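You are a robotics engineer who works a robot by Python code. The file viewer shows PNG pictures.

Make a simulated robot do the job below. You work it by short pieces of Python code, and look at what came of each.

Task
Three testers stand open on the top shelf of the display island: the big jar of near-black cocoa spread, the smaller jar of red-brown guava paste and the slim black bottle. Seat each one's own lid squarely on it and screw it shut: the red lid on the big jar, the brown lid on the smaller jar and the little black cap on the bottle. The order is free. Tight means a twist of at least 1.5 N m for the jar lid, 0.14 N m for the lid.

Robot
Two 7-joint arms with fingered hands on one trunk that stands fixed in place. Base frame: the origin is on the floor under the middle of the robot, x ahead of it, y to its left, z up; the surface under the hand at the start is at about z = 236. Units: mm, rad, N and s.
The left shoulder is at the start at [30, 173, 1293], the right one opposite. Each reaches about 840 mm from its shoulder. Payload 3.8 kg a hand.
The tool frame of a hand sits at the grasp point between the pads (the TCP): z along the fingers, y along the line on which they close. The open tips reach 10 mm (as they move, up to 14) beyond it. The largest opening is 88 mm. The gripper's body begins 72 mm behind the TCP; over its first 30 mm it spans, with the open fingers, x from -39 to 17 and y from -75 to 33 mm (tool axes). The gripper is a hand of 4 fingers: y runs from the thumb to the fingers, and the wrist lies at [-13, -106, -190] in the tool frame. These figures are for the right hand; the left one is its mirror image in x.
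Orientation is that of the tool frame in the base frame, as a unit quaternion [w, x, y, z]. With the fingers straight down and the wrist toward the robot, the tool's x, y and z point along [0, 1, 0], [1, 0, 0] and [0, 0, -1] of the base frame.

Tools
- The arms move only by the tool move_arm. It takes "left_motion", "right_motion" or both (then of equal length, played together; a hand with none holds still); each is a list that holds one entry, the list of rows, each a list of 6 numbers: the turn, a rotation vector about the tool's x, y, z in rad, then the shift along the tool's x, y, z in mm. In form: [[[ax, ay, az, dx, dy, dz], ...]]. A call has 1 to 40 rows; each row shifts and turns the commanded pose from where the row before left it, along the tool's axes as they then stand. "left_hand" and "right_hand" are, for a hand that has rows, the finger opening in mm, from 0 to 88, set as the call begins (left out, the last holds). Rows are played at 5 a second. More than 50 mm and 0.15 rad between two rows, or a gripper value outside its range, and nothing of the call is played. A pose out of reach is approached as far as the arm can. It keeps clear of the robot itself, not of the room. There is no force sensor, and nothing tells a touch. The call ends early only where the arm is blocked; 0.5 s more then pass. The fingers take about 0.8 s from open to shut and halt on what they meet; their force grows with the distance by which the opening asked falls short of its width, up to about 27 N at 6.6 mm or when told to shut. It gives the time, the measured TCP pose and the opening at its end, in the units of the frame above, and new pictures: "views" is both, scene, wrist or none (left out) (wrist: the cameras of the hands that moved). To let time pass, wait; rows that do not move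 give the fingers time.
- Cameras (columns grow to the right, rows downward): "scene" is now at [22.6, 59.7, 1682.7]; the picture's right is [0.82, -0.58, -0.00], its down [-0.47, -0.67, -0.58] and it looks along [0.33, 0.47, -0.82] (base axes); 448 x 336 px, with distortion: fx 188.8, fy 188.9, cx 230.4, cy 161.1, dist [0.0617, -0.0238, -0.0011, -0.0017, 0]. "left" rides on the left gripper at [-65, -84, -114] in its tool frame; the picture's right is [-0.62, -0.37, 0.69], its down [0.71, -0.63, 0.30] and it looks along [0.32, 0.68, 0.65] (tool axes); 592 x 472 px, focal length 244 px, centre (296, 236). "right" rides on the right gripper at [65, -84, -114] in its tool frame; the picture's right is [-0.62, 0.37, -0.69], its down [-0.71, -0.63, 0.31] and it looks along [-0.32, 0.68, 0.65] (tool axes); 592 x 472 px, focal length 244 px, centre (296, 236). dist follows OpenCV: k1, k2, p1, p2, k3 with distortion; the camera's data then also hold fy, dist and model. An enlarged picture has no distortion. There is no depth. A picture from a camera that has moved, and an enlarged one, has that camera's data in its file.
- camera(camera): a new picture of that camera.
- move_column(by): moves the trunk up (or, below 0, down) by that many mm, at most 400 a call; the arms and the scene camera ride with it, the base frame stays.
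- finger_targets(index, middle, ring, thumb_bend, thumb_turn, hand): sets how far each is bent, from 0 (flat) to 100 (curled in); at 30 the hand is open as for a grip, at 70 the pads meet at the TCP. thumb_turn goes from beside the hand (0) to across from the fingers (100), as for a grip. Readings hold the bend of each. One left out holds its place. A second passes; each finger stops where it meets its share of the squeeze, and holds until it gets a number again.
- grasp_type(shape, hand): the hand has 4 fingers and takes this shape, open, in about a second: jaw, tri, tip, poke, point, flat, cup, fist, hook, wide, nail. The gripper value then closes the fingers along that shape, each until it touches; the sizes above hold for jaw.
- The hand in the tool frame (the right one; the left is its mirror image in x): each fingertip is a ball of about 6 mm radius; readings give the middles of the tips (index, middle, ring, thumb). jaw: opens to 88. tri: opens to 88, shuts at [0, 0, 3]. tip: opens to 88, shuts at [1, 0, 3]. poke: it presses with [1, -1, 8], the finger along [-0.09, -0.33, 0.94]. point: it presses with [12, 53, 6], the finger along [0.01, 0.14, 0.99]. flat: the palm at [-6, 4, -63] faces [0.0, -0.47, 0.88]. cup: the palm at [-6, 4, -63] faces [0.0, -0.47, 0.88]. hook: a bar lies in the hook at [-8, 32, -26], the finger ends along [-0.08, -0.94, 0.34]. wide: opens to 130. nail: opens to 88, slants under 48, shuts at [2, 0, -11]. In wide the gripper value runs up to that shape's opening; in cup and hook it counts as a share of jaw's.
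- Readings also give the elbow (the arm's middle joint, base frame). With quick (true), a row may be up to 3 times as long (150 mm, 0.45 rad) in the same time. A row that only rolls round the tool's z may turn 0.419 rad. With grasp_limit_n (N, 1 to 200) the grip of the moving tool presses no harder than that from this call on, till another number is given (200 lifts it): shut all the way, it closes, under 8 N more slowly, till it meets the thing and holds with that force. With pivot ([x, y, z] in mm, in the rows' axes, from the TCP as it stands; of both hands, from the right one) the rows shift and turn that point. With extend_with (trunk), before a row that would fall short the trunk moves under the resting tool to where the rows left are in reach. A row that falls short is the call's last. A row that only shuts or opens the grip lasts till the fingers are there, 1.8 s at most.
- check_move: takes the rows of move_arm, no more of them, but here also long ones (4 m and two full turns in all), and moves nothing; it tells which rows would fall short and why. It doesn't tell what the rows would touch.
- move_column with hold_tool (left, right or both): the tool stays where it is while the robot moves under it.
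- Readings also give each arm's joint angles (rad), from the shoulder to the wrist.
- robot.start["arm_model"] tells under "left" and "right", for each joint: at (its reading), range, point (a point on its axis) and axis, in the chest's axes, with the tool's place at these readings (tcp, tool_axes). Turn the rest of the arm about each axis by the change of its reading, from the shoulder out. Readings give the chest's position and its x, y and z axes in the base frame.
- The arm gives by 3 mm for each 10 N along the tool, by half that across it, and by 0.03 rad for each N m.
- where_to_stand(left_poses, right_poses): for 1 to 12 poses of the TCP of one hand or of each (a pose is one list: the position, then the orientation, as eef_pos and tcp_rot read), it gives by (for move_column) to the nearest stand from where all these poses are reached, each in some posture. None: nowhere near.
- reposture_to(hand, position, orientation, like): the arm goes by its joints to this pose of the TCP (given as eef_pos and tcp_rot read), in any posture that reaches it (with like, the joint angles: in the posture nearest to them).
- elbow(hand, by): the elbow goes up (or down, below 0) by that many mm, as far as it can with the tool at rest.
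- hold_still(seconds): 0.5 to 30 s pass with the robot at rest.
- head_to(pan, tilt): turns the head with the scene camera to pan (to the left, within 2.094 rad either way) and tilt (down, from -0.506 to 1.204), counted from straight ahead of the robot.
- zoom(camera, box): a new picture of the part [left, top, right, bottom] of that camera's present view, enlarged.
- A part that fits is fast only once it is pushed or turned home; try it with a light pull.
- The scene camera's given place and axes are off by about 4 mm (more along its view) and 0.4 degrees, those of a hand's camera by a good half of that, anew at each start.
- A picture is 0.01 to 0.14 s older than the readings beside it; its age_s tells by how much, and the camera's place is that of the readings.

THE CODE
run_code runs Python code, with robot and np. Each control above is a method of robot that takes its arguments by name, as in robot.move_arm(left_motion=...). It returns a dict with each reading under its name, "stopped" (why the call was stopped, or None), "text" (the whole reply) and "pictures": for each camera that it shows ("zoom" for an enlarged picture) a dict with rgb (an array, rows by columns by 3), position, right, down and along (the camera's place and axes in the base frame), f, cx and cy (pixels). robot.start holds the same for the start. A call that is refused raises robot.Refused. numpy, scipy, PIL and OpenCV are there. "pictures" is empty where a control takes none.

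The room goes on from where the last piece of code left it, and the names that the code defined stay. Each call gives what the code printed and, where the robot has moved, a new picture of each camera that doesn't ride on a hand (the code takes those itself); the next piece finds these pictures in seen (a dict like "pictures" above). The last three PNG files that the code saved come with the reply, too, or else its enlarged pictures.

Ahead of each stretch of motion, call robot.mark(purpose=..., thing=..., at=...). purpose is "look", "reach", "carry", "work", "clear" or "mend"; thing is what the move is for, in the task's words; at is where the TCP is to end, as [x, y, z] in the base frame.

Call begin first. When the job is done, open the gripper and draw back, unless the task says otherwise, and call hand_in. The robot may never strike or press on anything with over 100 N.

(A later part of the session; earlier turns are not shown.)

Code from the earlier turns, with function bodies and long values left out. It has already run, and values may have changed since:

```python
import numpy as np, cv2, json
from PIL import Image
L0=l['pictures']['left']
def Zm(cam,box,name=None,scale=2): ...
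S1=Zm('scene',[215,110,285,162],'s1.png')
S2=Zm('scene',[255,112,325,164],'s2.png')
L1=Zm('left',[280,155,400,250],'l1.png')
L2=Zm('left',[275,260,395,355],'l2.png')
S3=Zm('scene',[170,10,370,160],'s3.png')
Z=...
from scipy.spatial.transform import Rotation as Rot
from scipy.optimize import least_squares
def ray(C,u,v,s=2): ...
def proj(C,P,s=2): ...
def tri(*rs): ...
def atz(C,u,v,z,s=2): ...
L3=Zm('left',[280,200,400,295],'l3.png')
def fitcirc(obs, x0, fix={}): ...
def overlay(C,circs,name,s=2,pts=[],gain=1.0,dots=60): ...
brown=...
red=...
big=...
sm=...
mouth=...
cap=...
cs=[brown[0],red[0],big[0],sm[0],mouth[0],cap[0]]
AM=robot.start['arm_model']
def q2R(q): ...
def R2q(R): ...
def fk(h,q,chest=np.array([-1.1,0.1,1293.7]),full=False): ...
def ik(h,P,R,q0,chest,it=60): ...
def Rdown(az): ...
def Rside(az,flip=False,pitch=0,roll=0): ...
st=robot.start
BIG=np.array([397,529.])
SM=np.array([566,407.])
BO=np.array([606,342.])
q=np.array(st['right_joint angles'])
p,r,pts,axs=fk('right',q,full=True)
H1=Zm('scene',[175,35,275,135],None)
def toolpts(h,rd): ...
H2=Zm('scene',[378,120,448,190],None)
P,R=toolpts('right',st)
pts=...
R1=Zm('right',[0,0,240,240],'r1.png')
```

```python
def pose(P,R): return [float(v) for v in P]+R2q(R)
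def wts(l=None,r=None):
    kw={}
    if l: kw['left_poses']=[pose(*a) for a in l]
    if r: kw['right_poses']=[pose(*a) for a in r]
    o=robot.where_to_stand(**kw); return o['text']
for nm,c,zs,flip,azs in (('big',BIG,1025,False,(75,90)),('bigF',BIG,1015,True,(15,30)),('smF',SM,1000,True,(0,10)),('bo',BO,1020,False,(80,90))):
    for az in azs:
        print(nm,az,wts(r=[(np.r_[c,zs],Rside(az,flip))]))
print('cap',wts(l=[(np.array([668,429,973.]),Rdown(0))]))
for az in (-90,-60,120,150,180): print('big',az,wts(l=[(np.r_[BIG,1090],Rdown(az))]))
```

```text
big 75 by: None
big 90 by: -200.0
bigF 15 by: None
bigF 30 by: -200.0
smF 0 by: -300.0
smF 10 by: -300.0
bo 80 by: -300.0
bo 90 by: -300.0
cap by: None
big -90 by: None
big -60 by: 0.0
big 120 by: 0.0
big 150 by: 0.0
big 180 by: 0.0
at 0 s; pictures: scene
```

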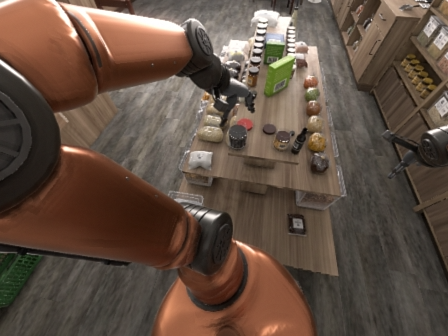

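```python
def row(P0,R0,P1,R1):
    return [float(v) for v in np.r_[Rot.from_matrix(R0.T@R1).as_rotvec(),R0.T@(P1-P0)]]
def rows_from(P0,R0,poses):
    out=[]
    for P,R in poses:
        out.append(row(P0,R0,P,R));P0,R0=P,R
    return out
def chk(h,poses,rd=None):
    P0,R0=toolpts(h,rd or st)
    o=robot.check_move(**{h+'_motion':[rows_from(P0,R0,poses)]}); return o
o=chk('left',[(np.array([668,429,973.]),Rdown(0))]);print(o.keys());print(o['text'])
print(chk('left',[(np.array([668,429,973.]),Rdown(30))])['text'])
print(chk('left',[(np.array([668,429,1100.]),Rdown(0))])['text'])
print(chk('left',[(np.array([591,513,973.]),Rdown(10))])['text'])
print(chk('left',[(np.array([510,615,973.]),Rdown(80))])['text'])
print(chk('right',[(np.r_[BIG,1200],Rside(90))])['text'])
print(chk('right',[(np.r_[BIG,1200],Rside(30,True))])['text'])
print(chk('right',[(np.r_[SM,1200],Rside(10,True))])['text'])
print(chk('right',[(np.r_[BO,1200],Rside(80))])['text'])
```

```text
dict_keys(['stopped', 'text', 'every row is in reach', 'left fingertips at the last pose, as now bent (base frame)', 'pictures'])
every row is in reach
left fingertips at the last pose, as now bent (base frame): [[718.0, 423.0, 972.0], [719.0, 437.0, 971.0], [719.0, 451.0, 974.0], [619.0, 428.0, 973.0]]
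every row is in reach
left fingertips at the last pose, as now bent (base frame): [[714.0, 448.0, 972.0], [708.0, 460.0, 971.0], [701.0, 473.0, 974.0], [626.0, 403.0, 973.0]]
every row is in reach
left fingertips at the last pose, as now bent (base frame): [[718.0, 423.0, 1099.0], [719.0, 437.0, 1098.0], [719.0, 451.0, 1101.0], [619.0, 428.0, 1100.0]]
every row is in reach
left fingertips at the last pose, as now bent (base frame): [[641.0, 515.0, 972.0], [639.0, 529.0, 971.0], [637.0, 543.0, 974.0], [543.0, 503.0, 973.0]]
every row is in reach
left fingertips at the last pose, as now bent (base frame): [[524.0, 661.0, 972.0], [511.0, 664.0, 971.0], [497.0, 667.0, 974.0], [502.0, 564.0, 973.0]]
every row is in reach
right fingertips at the last pose, as now bent (base frame): [[448.0, 530.0, 1206.0], [449.0, 531.0, 1192.0], [449.0, 528.0, 1178.0], [349.0, 529.0, 1201.0]]
every row is in reach
right fingertips at the last pose, as now bent (base frame): [[376.0, 572.0, 1196.0], [376.0, 573.0, 1210.0], [374.0, 571.0, 1224.0], [425.0, 485.0, 1201.0]]
every row is in reach
right fingertips at the last pose, as now bent (base frame): [[561.0, 454.0, 1196.0], [562.0, 456.0, 1210.0], [559.0, 455.0, 1224.0], [577.0, 357.0, 1201.0]]
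every row is in reach
right fingertips at the last pose, as now bent (base frame): [[656.0, 334.0, 1206.0], [657.0, 335.0, 1192.0], [657.0, 332.0, 1178.0], [558.0, 350.0, 1201.0]]
at 0 s; pictures: scene
```

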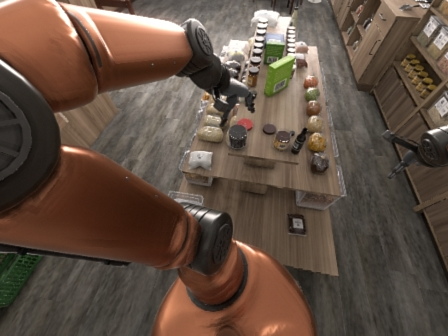

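```python
def sh(o): return o['text'].split('\n')[:-1] if 'fingertips' in o['text'].split('\n')[-1] else o['text']
for az in (-10,-20,-30,70,90): print('cap',az,sh(chk('left',[(np.array([668,429,973.]),Rdown(az))])))
for z in (1100,1060,1025): print('Rbig',z,sh(chk('right',[(np.r_[BIG,z],Rside(90))])))
for nm,c,z in (('big',BIG,1090),('sm',SM,1055),('bo',BO,1100)):
    print(nm,'up',sh(chk('left',[(np.r_[c,z],Rdown(a)) for a in range(30,220,15)])))
    print(nm,'dn',sh(chk('left',[(np.r_[c,z],Rdown(a)) for a in range(30,-160,-15)])))
```

```text
cap -10 ['every row is in reach']
cap -20 ['left hand would fall short: row 1 (row 1: the arm is stretched; short by 13.0 mm and 0.0 rad; the last pose is in reach with the trunk moved by -100.0 mm; with extend_with the robot looks for a place from which the rows are in reach)']
cap -30 ['left hand would fall short: row 1 (row 1: the arm is stretched; short by 31.0 mm and 0.035 rad; no clear posture reaches the last pose from here; it does with the tool turned by [0.454, -0.262, 0.0] rad about the base axes; with extend_with the robot looks for a place from which the rows are in reach)']
cap 70 ['every row is in reach']
cap 90 ['left hand would fall short: row 1 (row 1: the arm is stretched; short by 29.0 mm and 0.087 rad; no clear posture reaches the last pose from here; it does with the tool turned by [0.0, -0.524, 0.0] rad about the base axes; with extend_with the robot looks for a place from which the rows are in reach)']
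Rbig 1100 ['every row is in reach']
Rbig 1060 ['right hand would fall short: row 1 (row 1: joint 2 at its end (1 is at the shoulder); short by 6.0 mm and 0.017 rad; the last pose is in reach with the trunk moved by -50.0 mm; with extend_with the robot looks for a place from which the rows are in reach)']
Rbig 1025 ['right hand would fall short: row 1 (row 1: joint 2 at its end (1 is at the shoulder); short by 23.0 mm and 0.07 rad; the last pose is in reach with the trunk moved by -50.0 mm; with extend_with the robot looks for a place from which the rows are in reach)']
big up ['every row is in reach']
big dn ['every row is in reach']
sm up ['left hand would fall short: row 9, 10, 11, 12, 13 (row 9: the arm is stretched; short by 1.0 mm and 0.244 rad; no clear posture reaches the last pose from here; with extend_with the robot looks for a place from which the rows are in reach)']
sm dn ['left hand would fall short: row 9, 10, 11, 12, 13 (row 9: the arm is stretched; short by 1.0 mm and 0.262 rad; no clear posture reaches the last pose from here; with extend_with the robot looks for a place from which the rows are in reach)']
bo up ['left hand would fall short: row 8, 9, 10, 11, 12, 13 (row 8: the arm is stretched; short by 1.0 mm and 0.244 rad; no clear posture reaches the last pose from here; with extend_with the robot looks for a place from which the rows are in reach)']
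bo dn ['left hand would fall short: row 9, 10, 11, 12, 13 (row 9: the arm is stretched; short by 1.0 mm and 0.262 rad; no clear posture reaches the last pose from here; with extend_with the robot looks for a place from which the rows are in reach)']
at 0 s; pictures: scene
```

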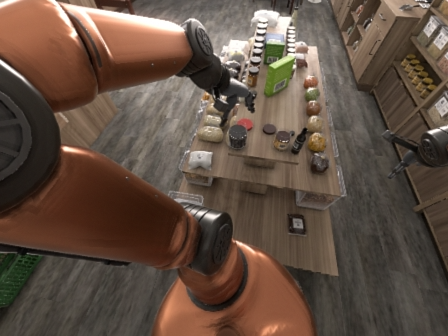

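```python
P,R=toolpts('left',st)
def onplane(C,u,v,x,s):
    o,d=ray(C,u,v,s); o=R.T@(o-P); d=R.T@d; return o+d*(x-o[0])/d[0]
for nm,(u,v),x in (('tbase',(750,605),0),('tmid',(700,745),0),('tdist',(668,835),0),('ttip',(645,890),0),('tin1',(790,680),0),('tin2',(728,750),0),('tin3',(695,850),0),('tin4',(665,905),0),('knuck',(920,580),-5),('pip',(945,690),-5),('dip',(957,742),-5),('tip',(955,760),-5),('fin',(885,615),-5)):
    print(nm,onplane(H1,u,v,x,3))
for dz in (-100,-140,-180):
  ch=np.array([-1.1,.1,1293.7+dz])
  for nm,PP,RR in (('bigN90',np.r_[BIG,1022],Rside(90)),('bigN80',np.r_[BIG,1022],Rside(80)),('bigF30',np.r_[BIG,1015],Rside(30,True)),('smF10',np.r_[SM,1000],Rside(10,True)),('bo80',np.r_[BO,1020],Rside(80))):
    q=np.array(st['right_joint angles']);P0,R0=fk('right',q,ch)
    for t in np.linspace(0,1,15)[1:]:
        q,e=ik('right',P0+(PP-P0)*t,R0@Rot.from_rotvec(Rot.from_matrix(R0.T@RR).as_rotvec()*t).as_matrix(),q,ch)
    print(dz,nm,q,round(e,3),fk('right',q,ch,True)[2][3])
for a,b,c in (((798,92),(143,374),(518,179)),((828,314),(408,298),(521,371)),((862,581),(756,205),(522,597))):
    print(tri(ray(S2,*a),ray(L1,*b),ray(R1,*c)),tri(ray(L1,*b),ray(R1,*c)),tri(ray(S2,*a),ray(L1,*b)))
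```

```text
tbase [  0.   -19.83 -74.94]
tmid [  0.   -34.46 -40.85]
tdist [  0.   -44.62 -17.02]
ttip [  0.   -52.24  -2.23]
tin1 [  0.    -7.27 -47.97]
tin2 [  0.   -26.01 -35.22]
tin3 [  0.   -36.42  -7.57]
tin4 [  0.   -46.23   6.48]
knuck [ -5.    27.98 -65.02]
pip [ -5.   40.5 -26.4]
dip [-5.   47.17 -6.01]
tip [-5.   47.26  0.26]
fin [ -5.    17.61 -59.33]
-100 bigN90 [-1.32  1.97 -0.83  0.73  0.66 -0.58  1.79] 0.0 [ 124.18  133.18 1149.32]
-100 bigN80 [-0.58  2.03  1.13  0.95 -2.83  0.83  2.97] 0.591 [ 246.94   51.02 1109.69]
-100 bigF30 [-1.4   1.96 -0.94  0.79 -2.83  0.65  2.22] 0.0 [ 107.36  138.91 1156.89]
-100 smF10 [-1.01  1.86 -0.63  0.73 -2.83  0.65  1.77] 0.0 [ 207.32   95.65 1165.6 ]
-100 bo80 [-0.76  1.72 -0.48  0.89 -0.01 -0.79  1.8 ] 0.0 [ 267.89   45.39 1189.38]
-140 bigN90 [-1.38  1.87 -0.85  0.85  0.58 -0.56  1.9 ] 0.0 [ 110.69  140.04 1142.3 ]
-140 bigN80 [-0.57  1.99  1.16  1.02 -2.83  0.88  2.97] 0.587 [ 252.88   49.11 1080.97]
-140 bigF30 [-1.5   1.97 -1.17  0.89 -2.83  0.62  2.5 ] 0.002 [  81.66  145.07 1124.36]
-140 smF10 [-1.1   1.78 -0.74  0.86 -2.83  0.64  1.91] 0.001 [ 191.57  106.89 1157.37]
-140 bo80 [-0.79  1.61 -0.47  0.99 -0.04 -0.78  1.81] 0.0 [ 265.4    45.69 1186.8 ]
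-180 bigN90 [-1.42  1.79 -0.87  0.94  0.5  -0.54  1.97] 0.0 [ 101.12  142.11 1131.61]
-180 bigN80 [-0.59  1.92  1.18  1.04 -2.83  0.9   2.97] 0.505 [ 257.52   50.68 1063.72]
-180 bigF30 [-1.57  2.03 -1.48  0.96 -2.83  0.58  2.88] 0.069 [  63.08  146.71 1075.92]
-180 smF10 [-1.19  1.75 -0.9   0.94 -2.83  0.59  2.1 ] 0.016 [ 171.42  116.8  1136.64]
-180 bo80 [-0.82  1.51 -0.47  1.06 -0.06 -0.76  1.82] 0.0 [ 260.7    43.34 1179.58]
(array([1170.85,  557.5 ,  705.58]), [2.5, 1.5, 1.2]) (array([1170.86,  556.1 ,  706.05]), [0.5, 0.5]) (array([1149.54,  550.79,  722.09]), [0.6, 0.6])
(array([1044.68,  431.39,  707.87]), [3.2, 1.7, 1.6]) (array([1045.46,  430.01,  708.26]), [0.4, 0.4]) (array([1023.25,  426.85,  726.94]), [0.6, 0.6])
(array([914.87, 303.07, 708.64]), [3.4, 1.7, 2.0]) (array([916.12, 301.68, 708.6 ]), [0.5, 0.5]) (array([898.55, 301.91, 725.38]), [1.1, 1.1])
at 0 s; pictures: none, as the robot has not moved
```

```python
# free pictures from the start pose first (for calibrating the cameras)
LIB={'left':[L0],'right':[R0],'scene':[]}
for b in ([270,140,500,324],[300,260,530,444],[250,60,480,244]): LIB['left'].append(Zm('left',b))
for b in ([0,100,240,340],): LIB['right'].append(Zm('right',b))
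LIB['right'].append(R1); LIB['left']+= [L1,L2,L3]; LIB['scene']+=[S1,S2,S3,Z]
robot.mark(purpose='reach',thing='red lid',at=[515,620,968])
rd=robot.move_column(by=-130)
print(rd['text'])
Lb=robot.camera(camera='left')['pictures']['left']; Rb=robot.camera(camera='right')['pictures']['right']
Image.fromarray(Lb['rgb']).save('l0.png');Image.fromarray(Rb['rgb']).save('r0.png')
```

```text
time: 2.1
left_eef_pos: [270.4, 371.6, 1197.8]
left_tcp_rot: [-0.001, 0.707, 0.707, 0.0]
left_grip_width: 87.7
left_shape: jaw
left_bend: [30.0, 30.0, 30.0, 30.0, 97.0]
left_fingertips: [[-5.4, 48.3, 1.8], [8.9, 50.6, 3.7], [23.0, 50.0, 0.5], [0.2, -49.5, 1.1]]
left_joint angles: [0.574, -0.487, -0.098, 2.238, 0.187, 0.693, -0.895]
left_elbow: [-73.6, 219.3, 1468.1]
right_eef_pos: [594.3, 27.4, 1095.2]
right_tcp_rot: [0.001, 0.707, 0.707, 0.0]
right_grip_width: 87.7
right_shape: jaw
right_bend: [30.0, 30.0, 30.0, 30.0, 97.0]
right_fingertips: [[4.9, 48.6, 1.6], [-8.6, 50.3, 3.4], [-23.0, 49.8, -0.1], [0.0, -49.7, 0.8]]
right_joint angles: [-0.382, 0.775, 0.096, 1.461, -1.072, 0.686, 1.108]
right_elbow: [261.4, -156.6, 1388.6]
trunk travel left (down, up): [-170.0, 420.0]
chest position: [0.1, -0.2, 1162.9]
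chest axes: [[1.0, 0.0, -0.0001], [0.0, 1.0, -0.0001], [0.0001, 0.0001, 1.0]]
head pan, tilt: [0.955, 0.956]
at 2 s; pictures: scene, l0.png, r0.png
```

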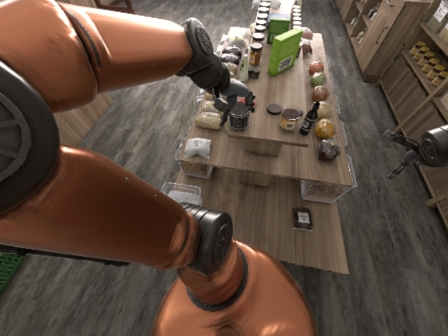

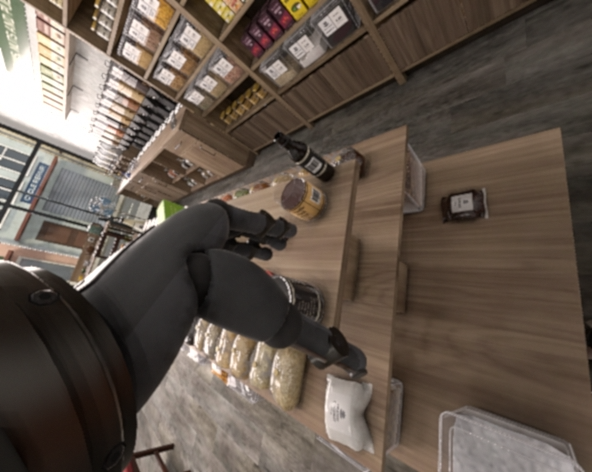

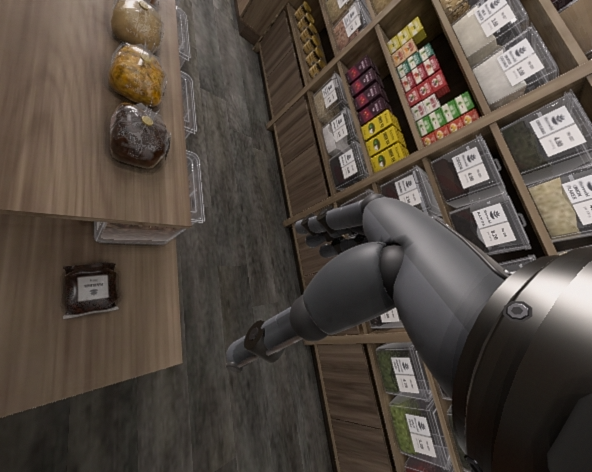

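```python
Lb1=Zm('left',[255,120,395,232],'a.png')
Sb1=Zm('scene',[215,85,345,165],'b.png',scale=3)
Rb1=Zm('right',[20,0,260,340],'c.png')
LIB['left']+=[Lb,Lb1];LIB['right']+=[Rb,Rb1];LIB['scene']+=[Sb1]
for b in ([270,110,500,294],[300,260,530,444],[250,40,480,224]): LIB['left'].append(Zm('left',b))
rdb=rd
```

```text
at 2 s; pictures: a.png, b.png, c.png
```

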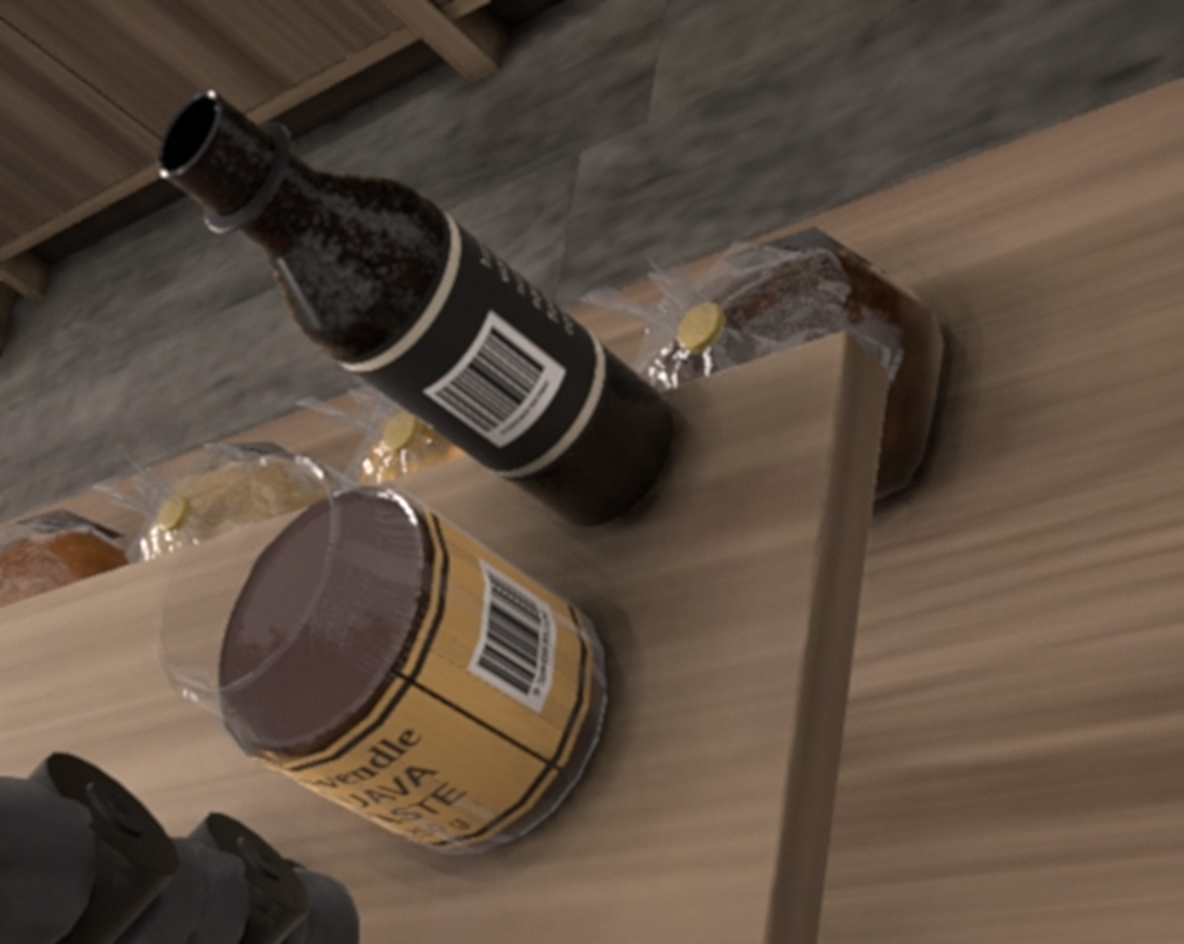

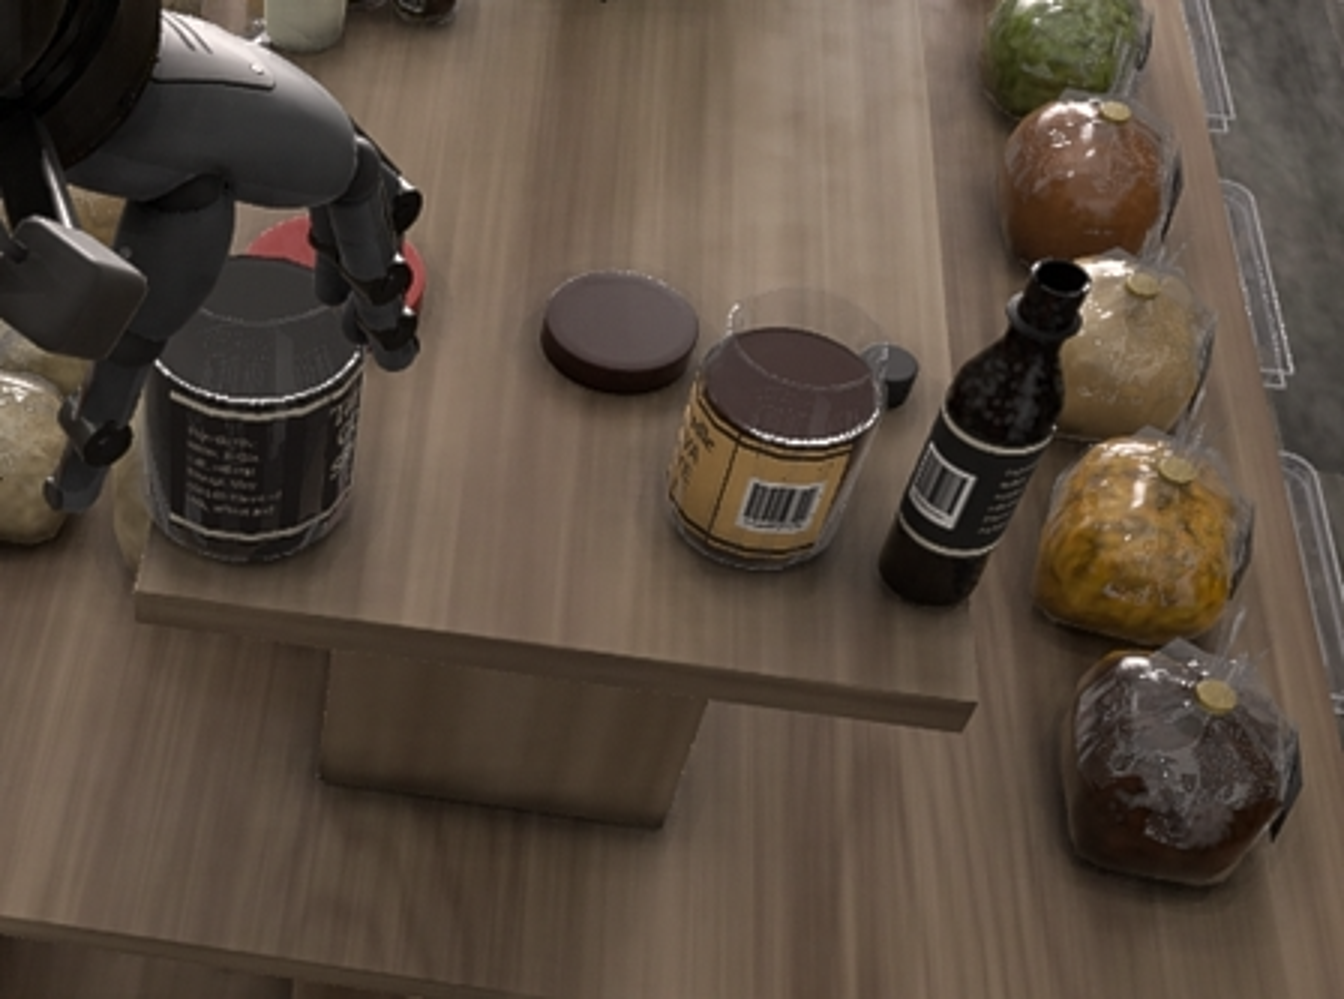

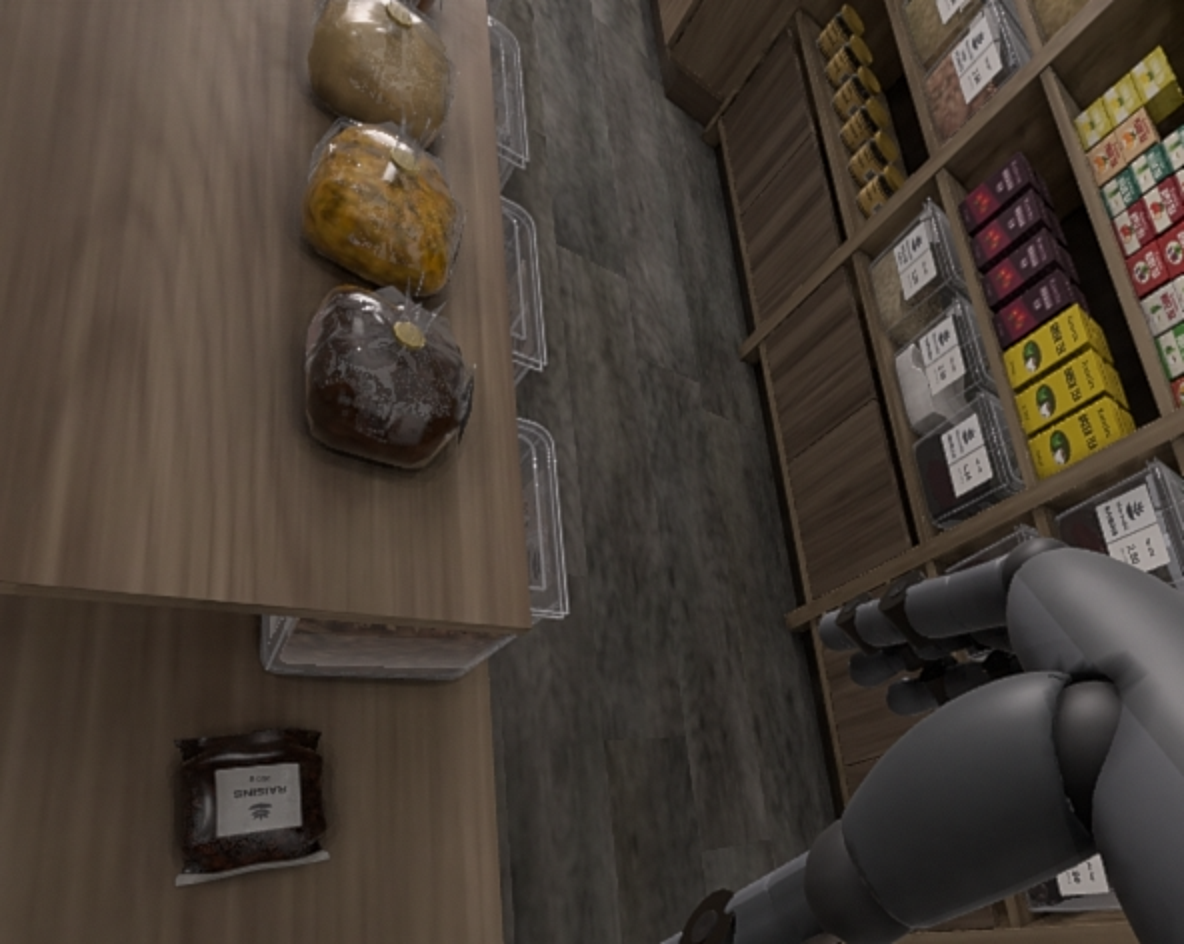

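```python
def tag(C,cam,stn): C['cam']=cam;C['stn']=stn;return C
for C in (S1,S2,S3,H1): tag(C,'scene',0)
for C in (L0,L1,L2,L3): tag(C,'left',0)
for C in (R0,R1): tag(C,'right',0)
tag(Sb1,'scene',1);tag(Lb1,'left',1);tag(Lb,'left',1);tag(Rb1,'right',1);tag(Rb,'right',1)
PT={'beige':[(S2,798,92,2),(L1,143,374,2),(R1,518,179,2),(Sb1,1142,287,3),(Lb1,173,512,2),(Rb1,399,13,2)],
'yellow':[(S2,828,314,2),(L1,408,298,2),(R1,521,371,2),(Sb1,1176,470,3),(Lb1,400,431,2),(Rb1,403,158,2)],
'dark':[(S2,862,581,2),(L1,756,205,2),(R1,522,597,2),(Sb1,1215,696,3),(Lb1,701,326,2),(Rb1,409,333,2)],
'cR':[(S2,563,650,2),(L1,1031,322,2),(Sb1,977,703,3),(Lb1,846,333,2)],
'cL':[(S1,168,548,2),(L2,941,767,2),(Sb1,136,592,3)],
'mouth':[(S2,641,225,2),(L1,417,156,2),(Sb1,1059,279,3),(Lb1,189,135,2)],
'cap':[(S2,479,260,2),(L1,402,529,2),(Sb1,890,363,3)],
'brown':[(S1,697,233,2),(L3,315,482,2),(Sb1,621,320,3)],
'smT':[(S2,310,372,2),(L1,610,676,2),(Sb1,738,442,3),(Lb1,415,680,2)],
}
PT.pop('smT')
CI={'big':dict(x0=[397,529,1092,36],obs=[(S1,[(189,215),(225,265),(300,287),(365,270),(401,215),(385,170),(330,135),(270,134),(215,165)],2),(L2,[(440,318),(485,380),(503,450),(497,540),(460,620),(294,311),(240,375),(212,450),(345,290)],2),(Sb1,[(215,317),(270,322),(320,305)],3)]),
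'small':dict(x0=[566,407,1058,29],obs=[(S2,[(296,252),(320,298),(375,322),(430,314),(463,275),(440,225),(380,202),(320,213)],2),(L3,[(547,90),(520,170),(470,225),(410,254),(376,242),(347,190),(348,120),(390,45),(470,8),(530,35)],2),(Lb1,[(335,520),(318,600),(270,670),(215,698),(187,693),(160,640),(180,545),(310,462)],2),(Sb1,[(728,320),(750,365),(820,387),(870,375),(800,288)],3)]),
'red':dict(x0=[515,620,975,41],obs=[(S1,[(284,172),(380,105),(484,180),(450,124),(310,124),(450,235)],2),(L2,[(143,380),(160,300),(205,237),(270,208)],2),(Sb1,[(250,250),(275,226),(305,215),(425,275),(412,245)],3)]),
}
CAL={c:np.zeros(6) for c in ('scene','left','right')}; STN={}
def corr(C,cal=None,stn=None):
    cal=CAL if cal is None else cal; stn=STN if stn is None else stn
    w=cal[C['cam']]+stn.get((C['cam'],C.get('stn')),np.zeros(6))
    M=np.stack([C['right'],C['down'],C['along']],1).astype(float)
    U,_,Vt=np.linalg.svd(M);M=U@Vt
    M2=M@Rot.from_rotvec(w[:3]/1000).as_matrix()
    D=dict(C);D['position']=np.array(C['position'])+M@w[3:];D['right'],D['down'],D['along']=M2.T
    return D
def BA(verbose=True,sp=0.6e-3):
    global CAL,STN,SOL
    cams=('scene','left','right')
    allC={id(o[0]):o[0] for v in PT.values() for o in v}; allC.update({id(o[0]):o[0] for v in CI.values() for o in v['obs']})
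    sts=sorted({(C['cam'],C['stn']) for C in allC.values()},key=str)
    pn=list(PT);cn=list(CI)
    x0=np.r_[np.concatenate([CAL[c] for c in cams]),np.zeros(6*len(sts)),np.concatenate([tri(*[ray(corr(C),u,v,s) for C,u,v,s in PT[n]])[0] for n in pn]),np.concatenate([CI[n]['x0'] for n in cn])]
    def unpack(x):
        cal={c:x[6*i:6*i+6] for i,c in enumerate(cams)};k=18
        stn={s:x[k+6*i:k+6*i+6] for i,s in enumerate(sts)};k+=6*len(sts)
        p={n:x[k+3*i:k+3*i+3] for i,n in enumerate(pn)};k+=3*len(pn)
        c={n:x[k+4*i:k+4*i+4] for i,n in enumerate(cn)}
        return cal,stn,p,c
    def res(x,det=False):
        cal,stn,p,c=unpack(x);out=[];D={}
        CC={k:corr(C,cal,stn) for k,C in allC.items()}
        for cm in cams:
            s=1 if cm=='scene' else .55
            out+=list(cal[cm]/(s*np.array([5,5,5,3,3,4.])))
        for s in sts: out+=list(stn[s]/np.array([1.2,1.2,1.2,.6,.6,.6]))
        for n in pn:
            r=[]
            for C,u,v,s in PT[n]:
                sig=max(1.0,sp*C['f']*s)
                r+=list((proj(CC[id(C)],p[n],s)[0]-(u,v))/sig)
            out+=r;D[n]=r
        for n in cn:
            r=[];cc=c[n]
            for C,pts,s in CI[n]['obs']:
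                t=np.linspace(0,2*np.pi,181);U=proj(CC[id(C)],np.stack([cc[0]+cc[3]*np.cos(t),cc[1]+cc[3]*np.sin(t),cc[2]+0*t],-1),s)
                pts=np.array(pts,float);A=U[:-1];B=U[1:]-A
                tt=np.clip(((pts[:,None]-A)*B).sum(-1)/(B*B).sum(-1),0,1);E=pts[:,None]-(A+tt[...,None]*B);d=np.linalg.norm(E,axis=-1);j=d.argmin(1);i=np.arange(len(pts))
                sg=np.sign(((pts-U[:-1].mean(0))*E[i,j]).sum(-1))
                r+=list(sg*d[i,j]/max(2.0,2*sp*C['f']*s))
            out+=r;D[n]=r
        return D if det else np.array(out)
    r=least_squares(res,x0,loss='soft_l1',f_scale=2.0,diff_step=None,x_scale=1.0,max_nfev=40)
    CAL,STN,p,c=unpack(r.x);SOL={**p,**{'O'+k:v for k,v in c.items()}}
    sd=unpack(np.sqrt(np.diag(np.linalg.pinv(r.jac.T@r.jac))))
    for n in cn: CI[n]['x0']=list(c[n])
    if verbose:
        D=res(r.x,True)
        for cm in cams: print(cm,CAL[cm],'+-',sd[0][cm])
        for n in pn:
            if not n.startswith('_'): print(n,p[n],'+-',sd[2][n],'rms',round(np.sqrt(np.mean(np.square(D[n]))),1))
        for n in cn: print('O',n,c[n],'+-',sd[3][n],'rms',round(np.sqrt(np.mean(np.square(D[n]))),1))
BA()
```

```text
Traceback (most recent call last):
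  File "code14", line 5, in <module>
    for C in (R0,R1): tag(C,'right',0)
                      ~~~^^^^^^^^^^^^^
  File "code14", line 2, in tag
    def tag(C,cam,stn): C['cam']=cam;C['stn']=stn;return C
                        ~^^^^^^^
IndexError: only integers, slices (`:`), ellipsis (`...`), numpy.newaxis (`None`) and integer or boolean arrays are valid indices
at 2 s; pictures: none, as the robot has not moved
```

```python
LIB['right'][0]=st['pictures']['right']
tag(R1,'right',0)
tag(Sb1,'scene',1);tag(Lb1,'left',1);tag(Lb,'left',1);tag(Rb1,'right',1);tag(Rb,'right',1)
PT={'beige':[(S2,798,92,2),(L1,143,374,2),(R1,518,179,2),(Sb1,1142,287,3),(Lb1,173,512,2),(Rb1,399,13,2)],
'yellow':[(S2,828,314,2),(L1,408,298,2),(R1,521,371,2),(Sb1,1176,470,3),(Lb1,400,431,2),(Rb1,403,158,2)],
'dark':[(S2,862,581,2),(L1,756,205,2),(R1,522,597,2),(Sb1,1215,696,3),(Lb1,701,326,2),(Rb1,409,333,2)],
'cR':[(S2,563,650,2),(L1,1031,322,2),(Sb1,977,703,3),(Lb1,846,333,2)],
'cL':[(S1,168,548,2),(L2,941,767,2),(Sb1,136,592,3)],
'mouth':[(S2,641,225,2),(L1,417,156,2),(Sb1,1059,279,3),(Lb1,189,135,2)],
'cap':[(S2,479,260,2),(L1,402,529,2),(Sb1,890,363,3)],
'brown':[(S1,697,233,2),(L3,315,482,2),(Sb1,621,320,3)],
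}
CI={'big':dict(x0=[397,529,1092,36],obs=[(S1,[(189,215),(225,265),(300,287),(365,270),(401,215),(385,170),(330,135),(270,134),(215,165)],2),(L2,[(440,318),(485,380),(503,450),(497,540),(460,620),(294,311),(240,375),(212,450),(345,290)],2),(Sb1,[(215,317),(270,322),(320,305)],3)]),
'small':dict(x0=[566,407,1058,29],obs=[(S2,[(296,252),(320,298),(375,322),(430,314),(463,275),(440,225),(380,202),(320,213)],2),(L3,[(547,90),(520,170),(470,225),(410,254),(376,242),(347,190),(348,120),(390,45),(470,8),(530,35)],2),(Lb1,[(335,520),(318,600),(270,670),(215,698),(187,693),(160,640),(180,545),(310,462)],2),(Sb1,[(728,320),(750,365),(820,387),(870,375),(800,288)],3)]),
'red':dict(x0=[515,620,975,41],obs=[(S1,[(284,172),(380,105),(484,180),(450,124),(310,124),(450,235)],2),(L2,[(143,380),(160,300),(205,237),(270,208)],2),(Sb1,[(250,250),(275,226),(305,215),(425,275),(412,245)],3)]),
}
CAL={c:np.zeros(6) for c in ('scene','left','right')}; STN={}
def corr(C,cal=None,stn=None):
    cal=CAL if cal is None else cal; stn=STN if stn is None else stn
    w=cal[C['cam']]+stn.get((C['cam'],C.get('stn')),np.zeros(6))
    M=np.stack([C['right'],C['down'],C['along']],1).astype(float)
    U,_,Vt=np.linalg.svd(M);M=U@Vt
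    M2=M@Rot.from_rotvec(w[:3]/1000).as_matrix()
    D=dict(C);D['position']=np.array(C['position'])+M@w[3:];D['right'],D['down'],D['along']=M2.T
    return D
def BA(verbose=True,sp=0.6e-3):
    global CAL,STN,SOL
    cams=('scene','left','right')
    allC={id(o[0]):o[0] for v in PT.values() for o in v}; allC.update({id(o[0]):o[0] for v in CI.values() for o in v['obs']})
    sts=sorted({(C['cam'],C['stn']) for C in allC.values()},key=str)
    pn=list(PT);cn=list(CI)
    x0=np.r_[np.concatenate([CAL[c] for c in cams]),np.zeros(6*len(sts)),np.concatenate([tri(*[ray(corr(C),u,v,s) for C,u,v,s in PT[n]])[0] for n in pn]),np.concatenate([CI[n]['x0'] for n in cn])]
    def unpack(x):
        cal={c:x[6*i:6*i+6] for i,c in enumerate(cams)};k=18
        stn={s:x[k+6*i:k+6*i+6] for i,s in enumerate(sts)};k+=6*len(sts)
        p={n:x[k+3*i:k+3*i+3] for i,n in enumerate(pn)};k+=3*len(pn)
        c={n:x[k+4*i:k+4*i+4] for i,n in enumerate(cn)}
        return cal,stn,p,c
    def res(x,det=False):
        cal,stn,p,c=unpack(x);out=[];D={}
        CC={k:corr(C,cal,stn) for k,C in allC.items()}
        for cm in cams:
            s=1 if cm=='scene' else .55
            out+=list(cal[cm]/(s*np.array([5,5,5,3,3,4.])))
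        for s in sts: out+=list(stn[s]/np.array([1.2,1.2,1.2,.6,.6,.6]))
        for n in pn:
            r=[]
            for C,u,v,s in PT[n]:
                sig=max(1.0,sp*C['f']*s)
                r+=list((proj(CC[id(C)],p[n],s)[0]-(u,v))/sig)
            out+=r;D[n]=r
        for n in cn:
            r=[];cc=c[n]
            for C,pts,s in CI[n]['obs']:
                t=np.linspace(0,2*np.pi,181);U=proj(CC[id(C)],np.stack([cc[0]+cc[3]*np.cos(t),cc[1]+cc[3]*np.sin(t),cc[2]+0*t],-1),s)
                pts=np.array(pts,float);A=U[:-1];B=U[1:]-A
                tt=np.clip(((pts[:,None]-A)*B).sum(-1)/(B*B).sum(-1),0,1);E=pts[:,None]-(A+tt[...,None]*B);d=np.linalg.norm(E,axis=-1);j=d.argmin(1);i=np.arange(len(pts))
                sg=np.sign(((pts-U[:-1].mean(0))*E[i,j]).sum(-1))
                r+=list(sg*d[i,j]/max(2.0,2*sp*C['f']*s))
            out+=r;D[n]=r
        return D if det else np.array(out)
    r=least_squares(res,x0,loss='soft_l1',f_scale=2.0,max_nfev=25)
    CAL,STN,p,c=unpack(r.x);SOL={**p,**{'O'+k:v for k,v in c.items()}}
    sd=unpack(np.sqrt(np.diag(np.linalg.pinv(r.jac.T@r.jac))))
    for n in cn: CI[n]['x0']=list(c[n])
    if verbose:
        D=res(r.x,True)
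        for cm in cams: print(cm,CAL[cm],'+-',sd[0][cm])
        for n in pn:
            if not n.startswith('_'): print(n,p[n],'+-',sd[2][n],'rms',round(np.sqrt(np.mean(np.square(D[n]))),1))
        for n in cn: print('O',n,c[n],'+-',sd[3][n],'rms',round(np.sqrt(np.mean(np.square(D[n]))),1))
BA()
```

```text
scene [-3.94  3.15 -5.46  1.29 -0.53  3.43] +- [2.24 2.14 2.61 1.91 1.76 2.56]
left [-0.66 -0.11  3.2   0.11 -0.18 -1.21] +- [2.1  1.89 2.62 1.35 1.41 1.87]
right [ 0.07 -0.92  0.18 -0.28 -0.05 -0.31] +- [2.38 2.53 2.34 1.54 1.45 2.08]
beige [1164.21  553.52  710.85] +- [6.93 3.78 5.57] rms 0.5
yellow [1039.63  428.64  712.69] +- [5.67 2.9  5.22] rms 0.4
dark [911.81 301.17 712.84] +- [4.58 2.25 4.99] rms 0.4
cR [576.22 283.34 954.5 ] +- [2.63 1.67 3.05] rms 0.6
cL [341.22 521.96 951.09] +- [2.15 2.65 3.79] rms 0.4
mouth [ 609.64  341.77 1104.32] +- [2.63 1.67 2.31] rms 0.5
cap [678.15 430.67 969.79] +- [3.54 2.27 3.53] rms 1.0
brown [601.45 518.77 970.07] +- [3.38 2.73 3.75] rms 0.6
O big [ 409.31  540.79 1075.47   37.39] +- [2.55 2.79 3.36 0.38] rms 0.7
O small [ 577.4   409.86 1047.53   29.78] +- [2.7  1.9  2.62 0.25] rms 0.9
O red [518.55 619.42 968.75  41.75] +- [4.26 4.72 5.77 0.74] rms 0.4
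at 2 s; pictures: none, as the robot has not moved
```

```python
from scipy.interpolate import CubicSpline,PchipInterpolator
from scipy.spatial.transform import RotationSpline,Slerp
def plan(way,n=None,vmax=42,wmax=0.135,ease=True):
    # way: list of (P,R) including start; returns list of poses (excluding start)
    P=np.array([w[0] for w in way],float);Rs=Rot.from_matrix(np.array([w[1] for w in way]))
    d=np.maximum(np.linalg.norm(np.diff(P,axis=0),axis=1)/vmax,(Rs[:-1].inv()*Rs[1:]).magnitude()/wmax)+1e-6
    s=np.r_[0,np.cumsum(d)]
    fp=PchipInterpolator(s,P); fr=RotationSpline(s,Rs) if len(way)>2 else Slerp(s,Rs)
    m=n or max(1,int(np.ceil(s[-1]))+(1 if ease else 0))
    while True:
        w=np.ones(m)
        if ease and m>=4: w[0]=.55;w[-1]=.4;w[-2]=.8
        t=np.clip(np.cumsum(w)/w.sum()*s[-1],0,s[-1])
        out=[(fp(x),fr(x).as_matrix()) for x in t]
        rw=np.array(rows_from(*way[0],out))
        if n or (np.linalg.norm(rw[:,:3],axis=1).max()<0.149 and np.linalg.norm(rw[:,3:],axis=1).max()<49): return out
        m+=1
def cur(h): return toolpts(h,rd)
def mk(left=None,right=None,n=None,base={},**kw):
    W={h:[base.get(h) or cur(h)]+w for h,w in (('left',left),('right',right)) if w}
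    m=n or max(len(plan(w,**kw)) for w in W.values())
    PL={h:plan(w,m,**kw) for h,w in W.items()}
    return {h+'_motion':[rows_from(*W[h][0],PL[h])] for h in W},PL
def azof(R): return np.degrees(np.arctan2(R[1,1],R[0,1]))
def show(r):
    print('t',r['time'],'stopped',r['stopped'],'chest',r['chest position'])
    for h in ('left','right'):
        P,R=toolpts(h,r); print(h,P,'yaz %.1f'%azof(R),'z',np.round(R[:,2],3).tolist(),'w',r[h+'_grip_width'],'bend',r[h+'_bend'],'q',r[h+'_joint angles'],'elb',r[h+'_elbow'])
    ex=[l for l in r['text'].split('\n') if not l.startswith(('time','left_','right_','trunk travel','chest','head pan'))]
    if ex: print(ex)
BIG=SOL['Obig'][:2].copy();RED=SOL['Ored'][:2].copy()
def slerp(Ra,Rb_,t): return Ra@Rot.from_rotvec(Rot.from_matrix(Ra.T@Rb_).as_rotvec()*t).as_matrix()
Lw=[(np.array([420,520,1170.]),Rdown(50)),(np.array([512,610,1060.]),Rdown(85))]
Pr,Rr=cur('right')
Rw=[(np.array([500,230,1055.]),slerp(Rr,Rside(90),.6)),(np.array([425,385,1022.]),slerp(Rr,Rside(90),.93)),(np.array([409,461,1015.]),Rside(90))]
mv,PL=mk(Lw,Rw)
print(len(mv['left_motion'][0]));print(robot.check_move(**mv)['text'])
for (a,b),(c,d) in zip(PL['left'],PL['right']): print(a,round(azof(b)),'|',c,d[:,2],c+d@np.array([-13,-106,-190]))
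```

```text
15
every row is in reach
left fingertips at the last pose, as now bent (base frame): [[522.0, 658.0, 1057.0], [508.0, 660.0, 1056.0], [494.0, 661.0, 1059.0], [508.0, 560.0, 1058.0]]
right fingertips at the last pose, as now bent (base frame): [[456.0, 463.0, 1021.0], [457.0, 464.0, 1007.0], [457.0, 461.0, 993.0], [357.0, 462.0, 1016.0]]
[ 281.25  382.43 1197.64] 3 | [ 588.6    40.09 1092.84] [ 0.    0.07 -1.  ] [ 482.34   14.1  1281.36]
[ 300.71  401.83 1196.59] 10 | [ 577.57   64.33 1088.23] [ 0.    0.19 -0.98] [ 471.33   14.84 1272.  ]
[ 319.84  420.87 1194.61] 16 | [ 565.76   90.   1083.25] [ 0.    0.31 -0.95] [ 459.54   17.91 1259.39]
[ 338.64  439.56 1191.76] 22 | [ 553.24  116.96 1077.92] [ 0.    0.43 -0.9 ] [ 447.04   23.4  1243.67]
[ 357.12  457.89 1188.13] 28 | [ 540.08  145.1  1072.28] [ 0.    0.54 -0.84] [ 433.91   31.39 1224.94]
[ 375.28  475.87 1183.78] 34 | [ 526.35  174.28 1066.38] [ 0.    0.64 -0.76] [ 420.2    41.99 1203.26]
[ 393.13  493.52 1178.78] 40 | [ 512.13  204.39 1060.24] [ 0.    0.74 -0.67] [ 406.01   55.36 1178.71]
[ 410.68  510.82 1173.21] 47 | [ 497.42  235.33 1053.88] [ 0.    0.82 -0.57] [ 391.32   71.77 1151.33]
[ 427.92  527.79 1166.45] 53 | [ 480.04  268.16 1046.28] [ 0.    0.89 -0.45] [ 373.97   92.86 1120.61]
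[ 444.8   544.38 1154.17] 59 | [ 460.84  302.99 1037.82] [ 0.    0.94 -0.33] [ 354.79  119.49 1088.69]
[ 461.34  560.58 1136.64] 65 | [ 442.5   339.19 1029.72] [ 0.    0.98 -0.22] [ 336.47  151.02 1058.91]
[ 477.53  576.42 1115.13] 71 | [ 427.71  376.13 1023.19] [ 0.    0.99 -0.13] [ 321.7   186.04 1034.59]
[ 493.39  591.89 1090.89] 78 | [ 417.62  413.82 1018.77] [ 0.    1.   -0.06] [ 311.61  223.38 1017.7 ]
[ 505.85  604.02 1070.4 ] 83 | [ 411.42  445.11 1016.05] [ 0.    1.   -0.02] [ 305.41  254.88 1007.12]
[ 512.  610. 1060.] 85 | [ 409.  461. 1015.] [0. 1. 0.] [ 303.  271. 1002.]
at 2 s; pictures: scene
```

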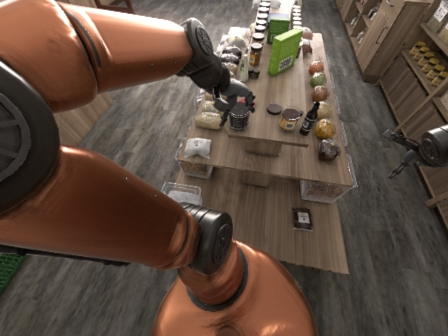

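```python
c3=corr(S3)
for nm,uv in (('boxfront',(445,378)),('boxleft',(426,366)),('boxright',(530,325)),('darkthing',(378,388)),('white',(325,400)),('jar1',(372,325))): print(nm,atz(c3,*uv,953))
def seg(a,b,ra,rb,n=5): return [np.r_[np.array(a)*(1-t)+np.array(b)*t,ra*(1-t)+rb*t] for t in np.linspace(0,1,n)]
def hand(h,w):
    g=w/2+6;S={}
    S['thumb']=seg((0,-20,-72),(0,-12-.45*g,-41),15,12)+seg((0,-12-.45*g,-41),(0,-g-1.5,1),10,7.5,8)
    S['fing']=sum([seg((x*1.25,26,-65),(x,12+.6*g,-26),10,9)+seg((x,12+.6*g,-26),(x,g,zz),9,7,6) for x,zz in((-5,2),(9,3),(23,0))],[])
    S['palm']=seg((11,-45,-108),(11,-20,-90),28,26)+seg((0,-10,-85),(0,15,-72),18,15)+seg((22,-10,-85),(24,15,-72),18,15)
    ax=np.array([0,.602,.7985]);W=np.array([13,-106,-190.]);u=np.array([1,0,0.]);v=np.cross(ax,u)
    S['wrist']=[np.r_[W+ax*s+26*(np.cos(t)*u+np.sin(t)*v),10] for s in (45,60,75,87) for t in np.linspace(0,2*np.pi,14,endpoint=False)]+[np.r_[W,66]]
    c=np.array([-65,-84,-114.])-8*np.array([.32,.68,.65])
    S['cam']=[np.r_[c,18]]+seg(c,(-10,-60,-120),8,8)
    out={k:np.array(v) for k,v in S.items()}
    if h=='right':
        for v in out.values(): v[:,0]*=-1
    return out
def world(h,P,R,w): return {k:np.c_[P+v[:,:3]@R.T,v[:,3]] for k,v in hand(h,w).items()}
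ZS=953.
def obst():
    O={'big':[(*BIG,45,ZS,1058),(*BIG,39,ZS,1078)],'small':[(*SM,38,ZS,1033),(*SM,31,ZS,1049)],'bottle':[(*BO,22,ZS,1065),(*BO,14,ZS,1092),(*BO,11,ZS,1105)]}
    return O
SM=SOL['Osmall'][:2].copy();BO=SOL['mouth'][:2].copy();CAP=SOL['cap'][:2].copy();BROWN=SOL['brown'][:2].copy()
def dcyl(S,c):
    dr=np.hypot(S[:,0]-c[0],S[:,1]-c[1])-c[2];dz=np.maximum(S[:,2]-c[4],c[3]-S[:,2])
    return (np.where((dr>0)&(dz>0),np.hypot(dr,dz),np.maximum(dr,dz))-S[:,3]).min()
def dshelf(S):
    a=SOL['cR'][:2];b=SOL['cL'][:2];e=(b-a)/np.linalg.norm(b-a);f=np.array([e[1],-e[0]])
    s=(S[:,:2]-a)@e;t=(S[:,:2]-a)@f
    D=np.stack([np.maximum(-s,s-np.linalg.norm(b-a)),-t,np.maximum(S[:,2]-ZS,ZS-22-S[:,2])],1)
    return (np.where(D.max(1)>0,np.linalg.norm(np.maximum(D,0),axis=1),D.max(1))-S[:,3]).min()
def clear(h,poses,w,skip=(),other=None):
    res={}
    for i,(P,R) in enumerate(poses):
        Wd=world(h,P,R,w)
        for k,S in Wd.items():
            ds={n:min(dcyl(S,c) for c in cs) for n,cs in obst().items() if n not in skip}
            if 'shelf' not in skip: ds['shelf']=dshelf(S)
            if other is not None:
                o=other[min(i,len(other)-1)];T=np.vstack(list(world('right' if h=='left' else 'left',o[0],o[1],100).values()))
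                ds['other']=(np.linalg.norm(S[:,None,:3]-T[None,:,:3],axis=-1)-S[:,None,3]-T[None,:,3]).min()
            for n,d in ds.items():
                if n not in res or d<res[n][0]: res[n]=(round(float(d),1),k,i)
    return res
print(clear('left',PL['left'],110,other=PL['right']));print(clear('right',PL['right'],125))
for az in (60,75,85,95): print(az,clear('left',[(np.r_[RED,963],Rdown(az))],104))
```

```text
boxfront [788.97 733.88 953.  ]
boxleft [785.15 768.52 953.  ]
boxright [971.01 755.61 953.  ]
darkthing [700.8  769.01 953.  ]
white [627.33 789.5  953.  ]
jar1 [784.23 884.93 953.  ]
{'big': (27.0, 'thumb', 12), 'small': (112.4, 'thumb', 14), 'bottle': (163.7, 'cam', 13), 'shelf': (97.0, 'fing', 14), 'other': (87.6, 'thumb', 14)}
{'big': (50.7, 'fing', 14), 'small': (41.9, 'fing', 11), 'bottle': (58.7, 'fing', 9), 'shelf': (26.3, 'fing', 14)}
60 {'big': (3.9, 'wrist', 0), 'small': (66.0, 'cam', 0), 'bottle': (144.4, 'cam', 0), 'shelf': (0.0, 'fing', 0)}
75 {'big': (12.3, 'wrist', 0), 'small': (64.9, 'cam', 0), 'bottle': (141.5, 'cam', 0), 'shelf': (0.0, 'fing', 0)}
85 {'big': (20.1, 'wrist', 0), 'small': (71.9, 'cam', 0), 'bottle': (135.7, 'wrist', 0), 'shelf': (0.0, 'fing', 0)}
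95 {'big': (29.3, 'wrist', 0), 'small': (71.1, 'wrist', 0), 'bottle': (124.6, 'wrist', 0), 'shelf': (0.0, 'fing', 0)}
at 2 s; pictures: none, as the robot has not moved
```

```python
robot.mark(purpose='reach',thing='red lid',at=[518,619,963])
rd=robot.grasp_type(shape='wide',hand='left')
robot.mark(purpose='reach',thing='big jar',at=[409,530,1015])
rd=robot.grasp_type(shape='wide',hand='right')
print(rd['left_fingertips'],rd['right_fingertips'],rd['right_bend'])
Lw=[(np.array([420,520,1170.]),Rdown(52)),(np.array([514,613,1060.]),Rdown(90))]
mv,PL=mk(Lw,Rw)
robot.mark(purpose='reach',thing='red lid and big jar',at=[518,619,963])
rd=robot.move_arm(**mv,left_hand=106,right_hand=116,views='wrist')
show(rd);print(rd['left_fingertips'],rd['right_fingertips'])
Lc=tag(rd['pictures']['left'],'left',2);Rc=tag(rd['pictures']['right'],'right',2)
Image.fromarray(Lc['rgb']).resize((1184,944),Image.BICUBIC).save('a.png');Image.fromarray(Rc['rgb']).resize((1184,944),Image.BICUBIC).save('b.png')
```

```text
[[-5.1, 71.0, -11.5], [9.1, 70.9, -11.1], [21.8, 70.7, -13.7], [0.2, -71.4, -12.5]] [[5.1, 70.2, -12.5], [-8.4, 69.3, -10.0], [-22.9, 66.3, -11.2], [-0.6, -69.7, -11.9]] [14.0, 16.0, 16.0, 0.0, 100.0]
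t 7.7 stopped None chest [0.2, -0.2, 1163.0]
left [ 515.5  612.2 1061.2] yaz 90.0 z [0.0, -0.004, -1.0] w 105.7 bend [24.0, 24.0, 23.0, 0.0, 100.0] q [0.731, 0.803, 0.419, 0.948, -1.295, 1.175, 1.463] elb [227.9, 390.1, 1298.7]
right [ 409.8  461.8 1013.9] yaz 0.0 z [0.0, 1.0, -0.004] w 118.3 bend [20.0, 21.0, 18.0, 0.0, 100.0] q [-1.133, 1.602, -0.314, 1.236, 0.176, -0.93, 1.62] elb [178.0, 109.2, 1224.2]
["left joints allow a turn about the tool's z of: [1.745, -0.349]", "right joints allow a turn about the tool's z of: [2.094, -1.047]"]
[[-5.0, 57.8, -2.9], [9.3, 58.5, -2.5], [23.2, 59.3, -5.3], [0.0, -59.0, -3.7]] [[5.2, 62.8, -7.0], [-8.9, 64.1, -6.0], [-22.8, 65.1, -9.2], [0.7, -63.9, -7.1]]
at 8 s; pictures: scene, a.png, b.png
```

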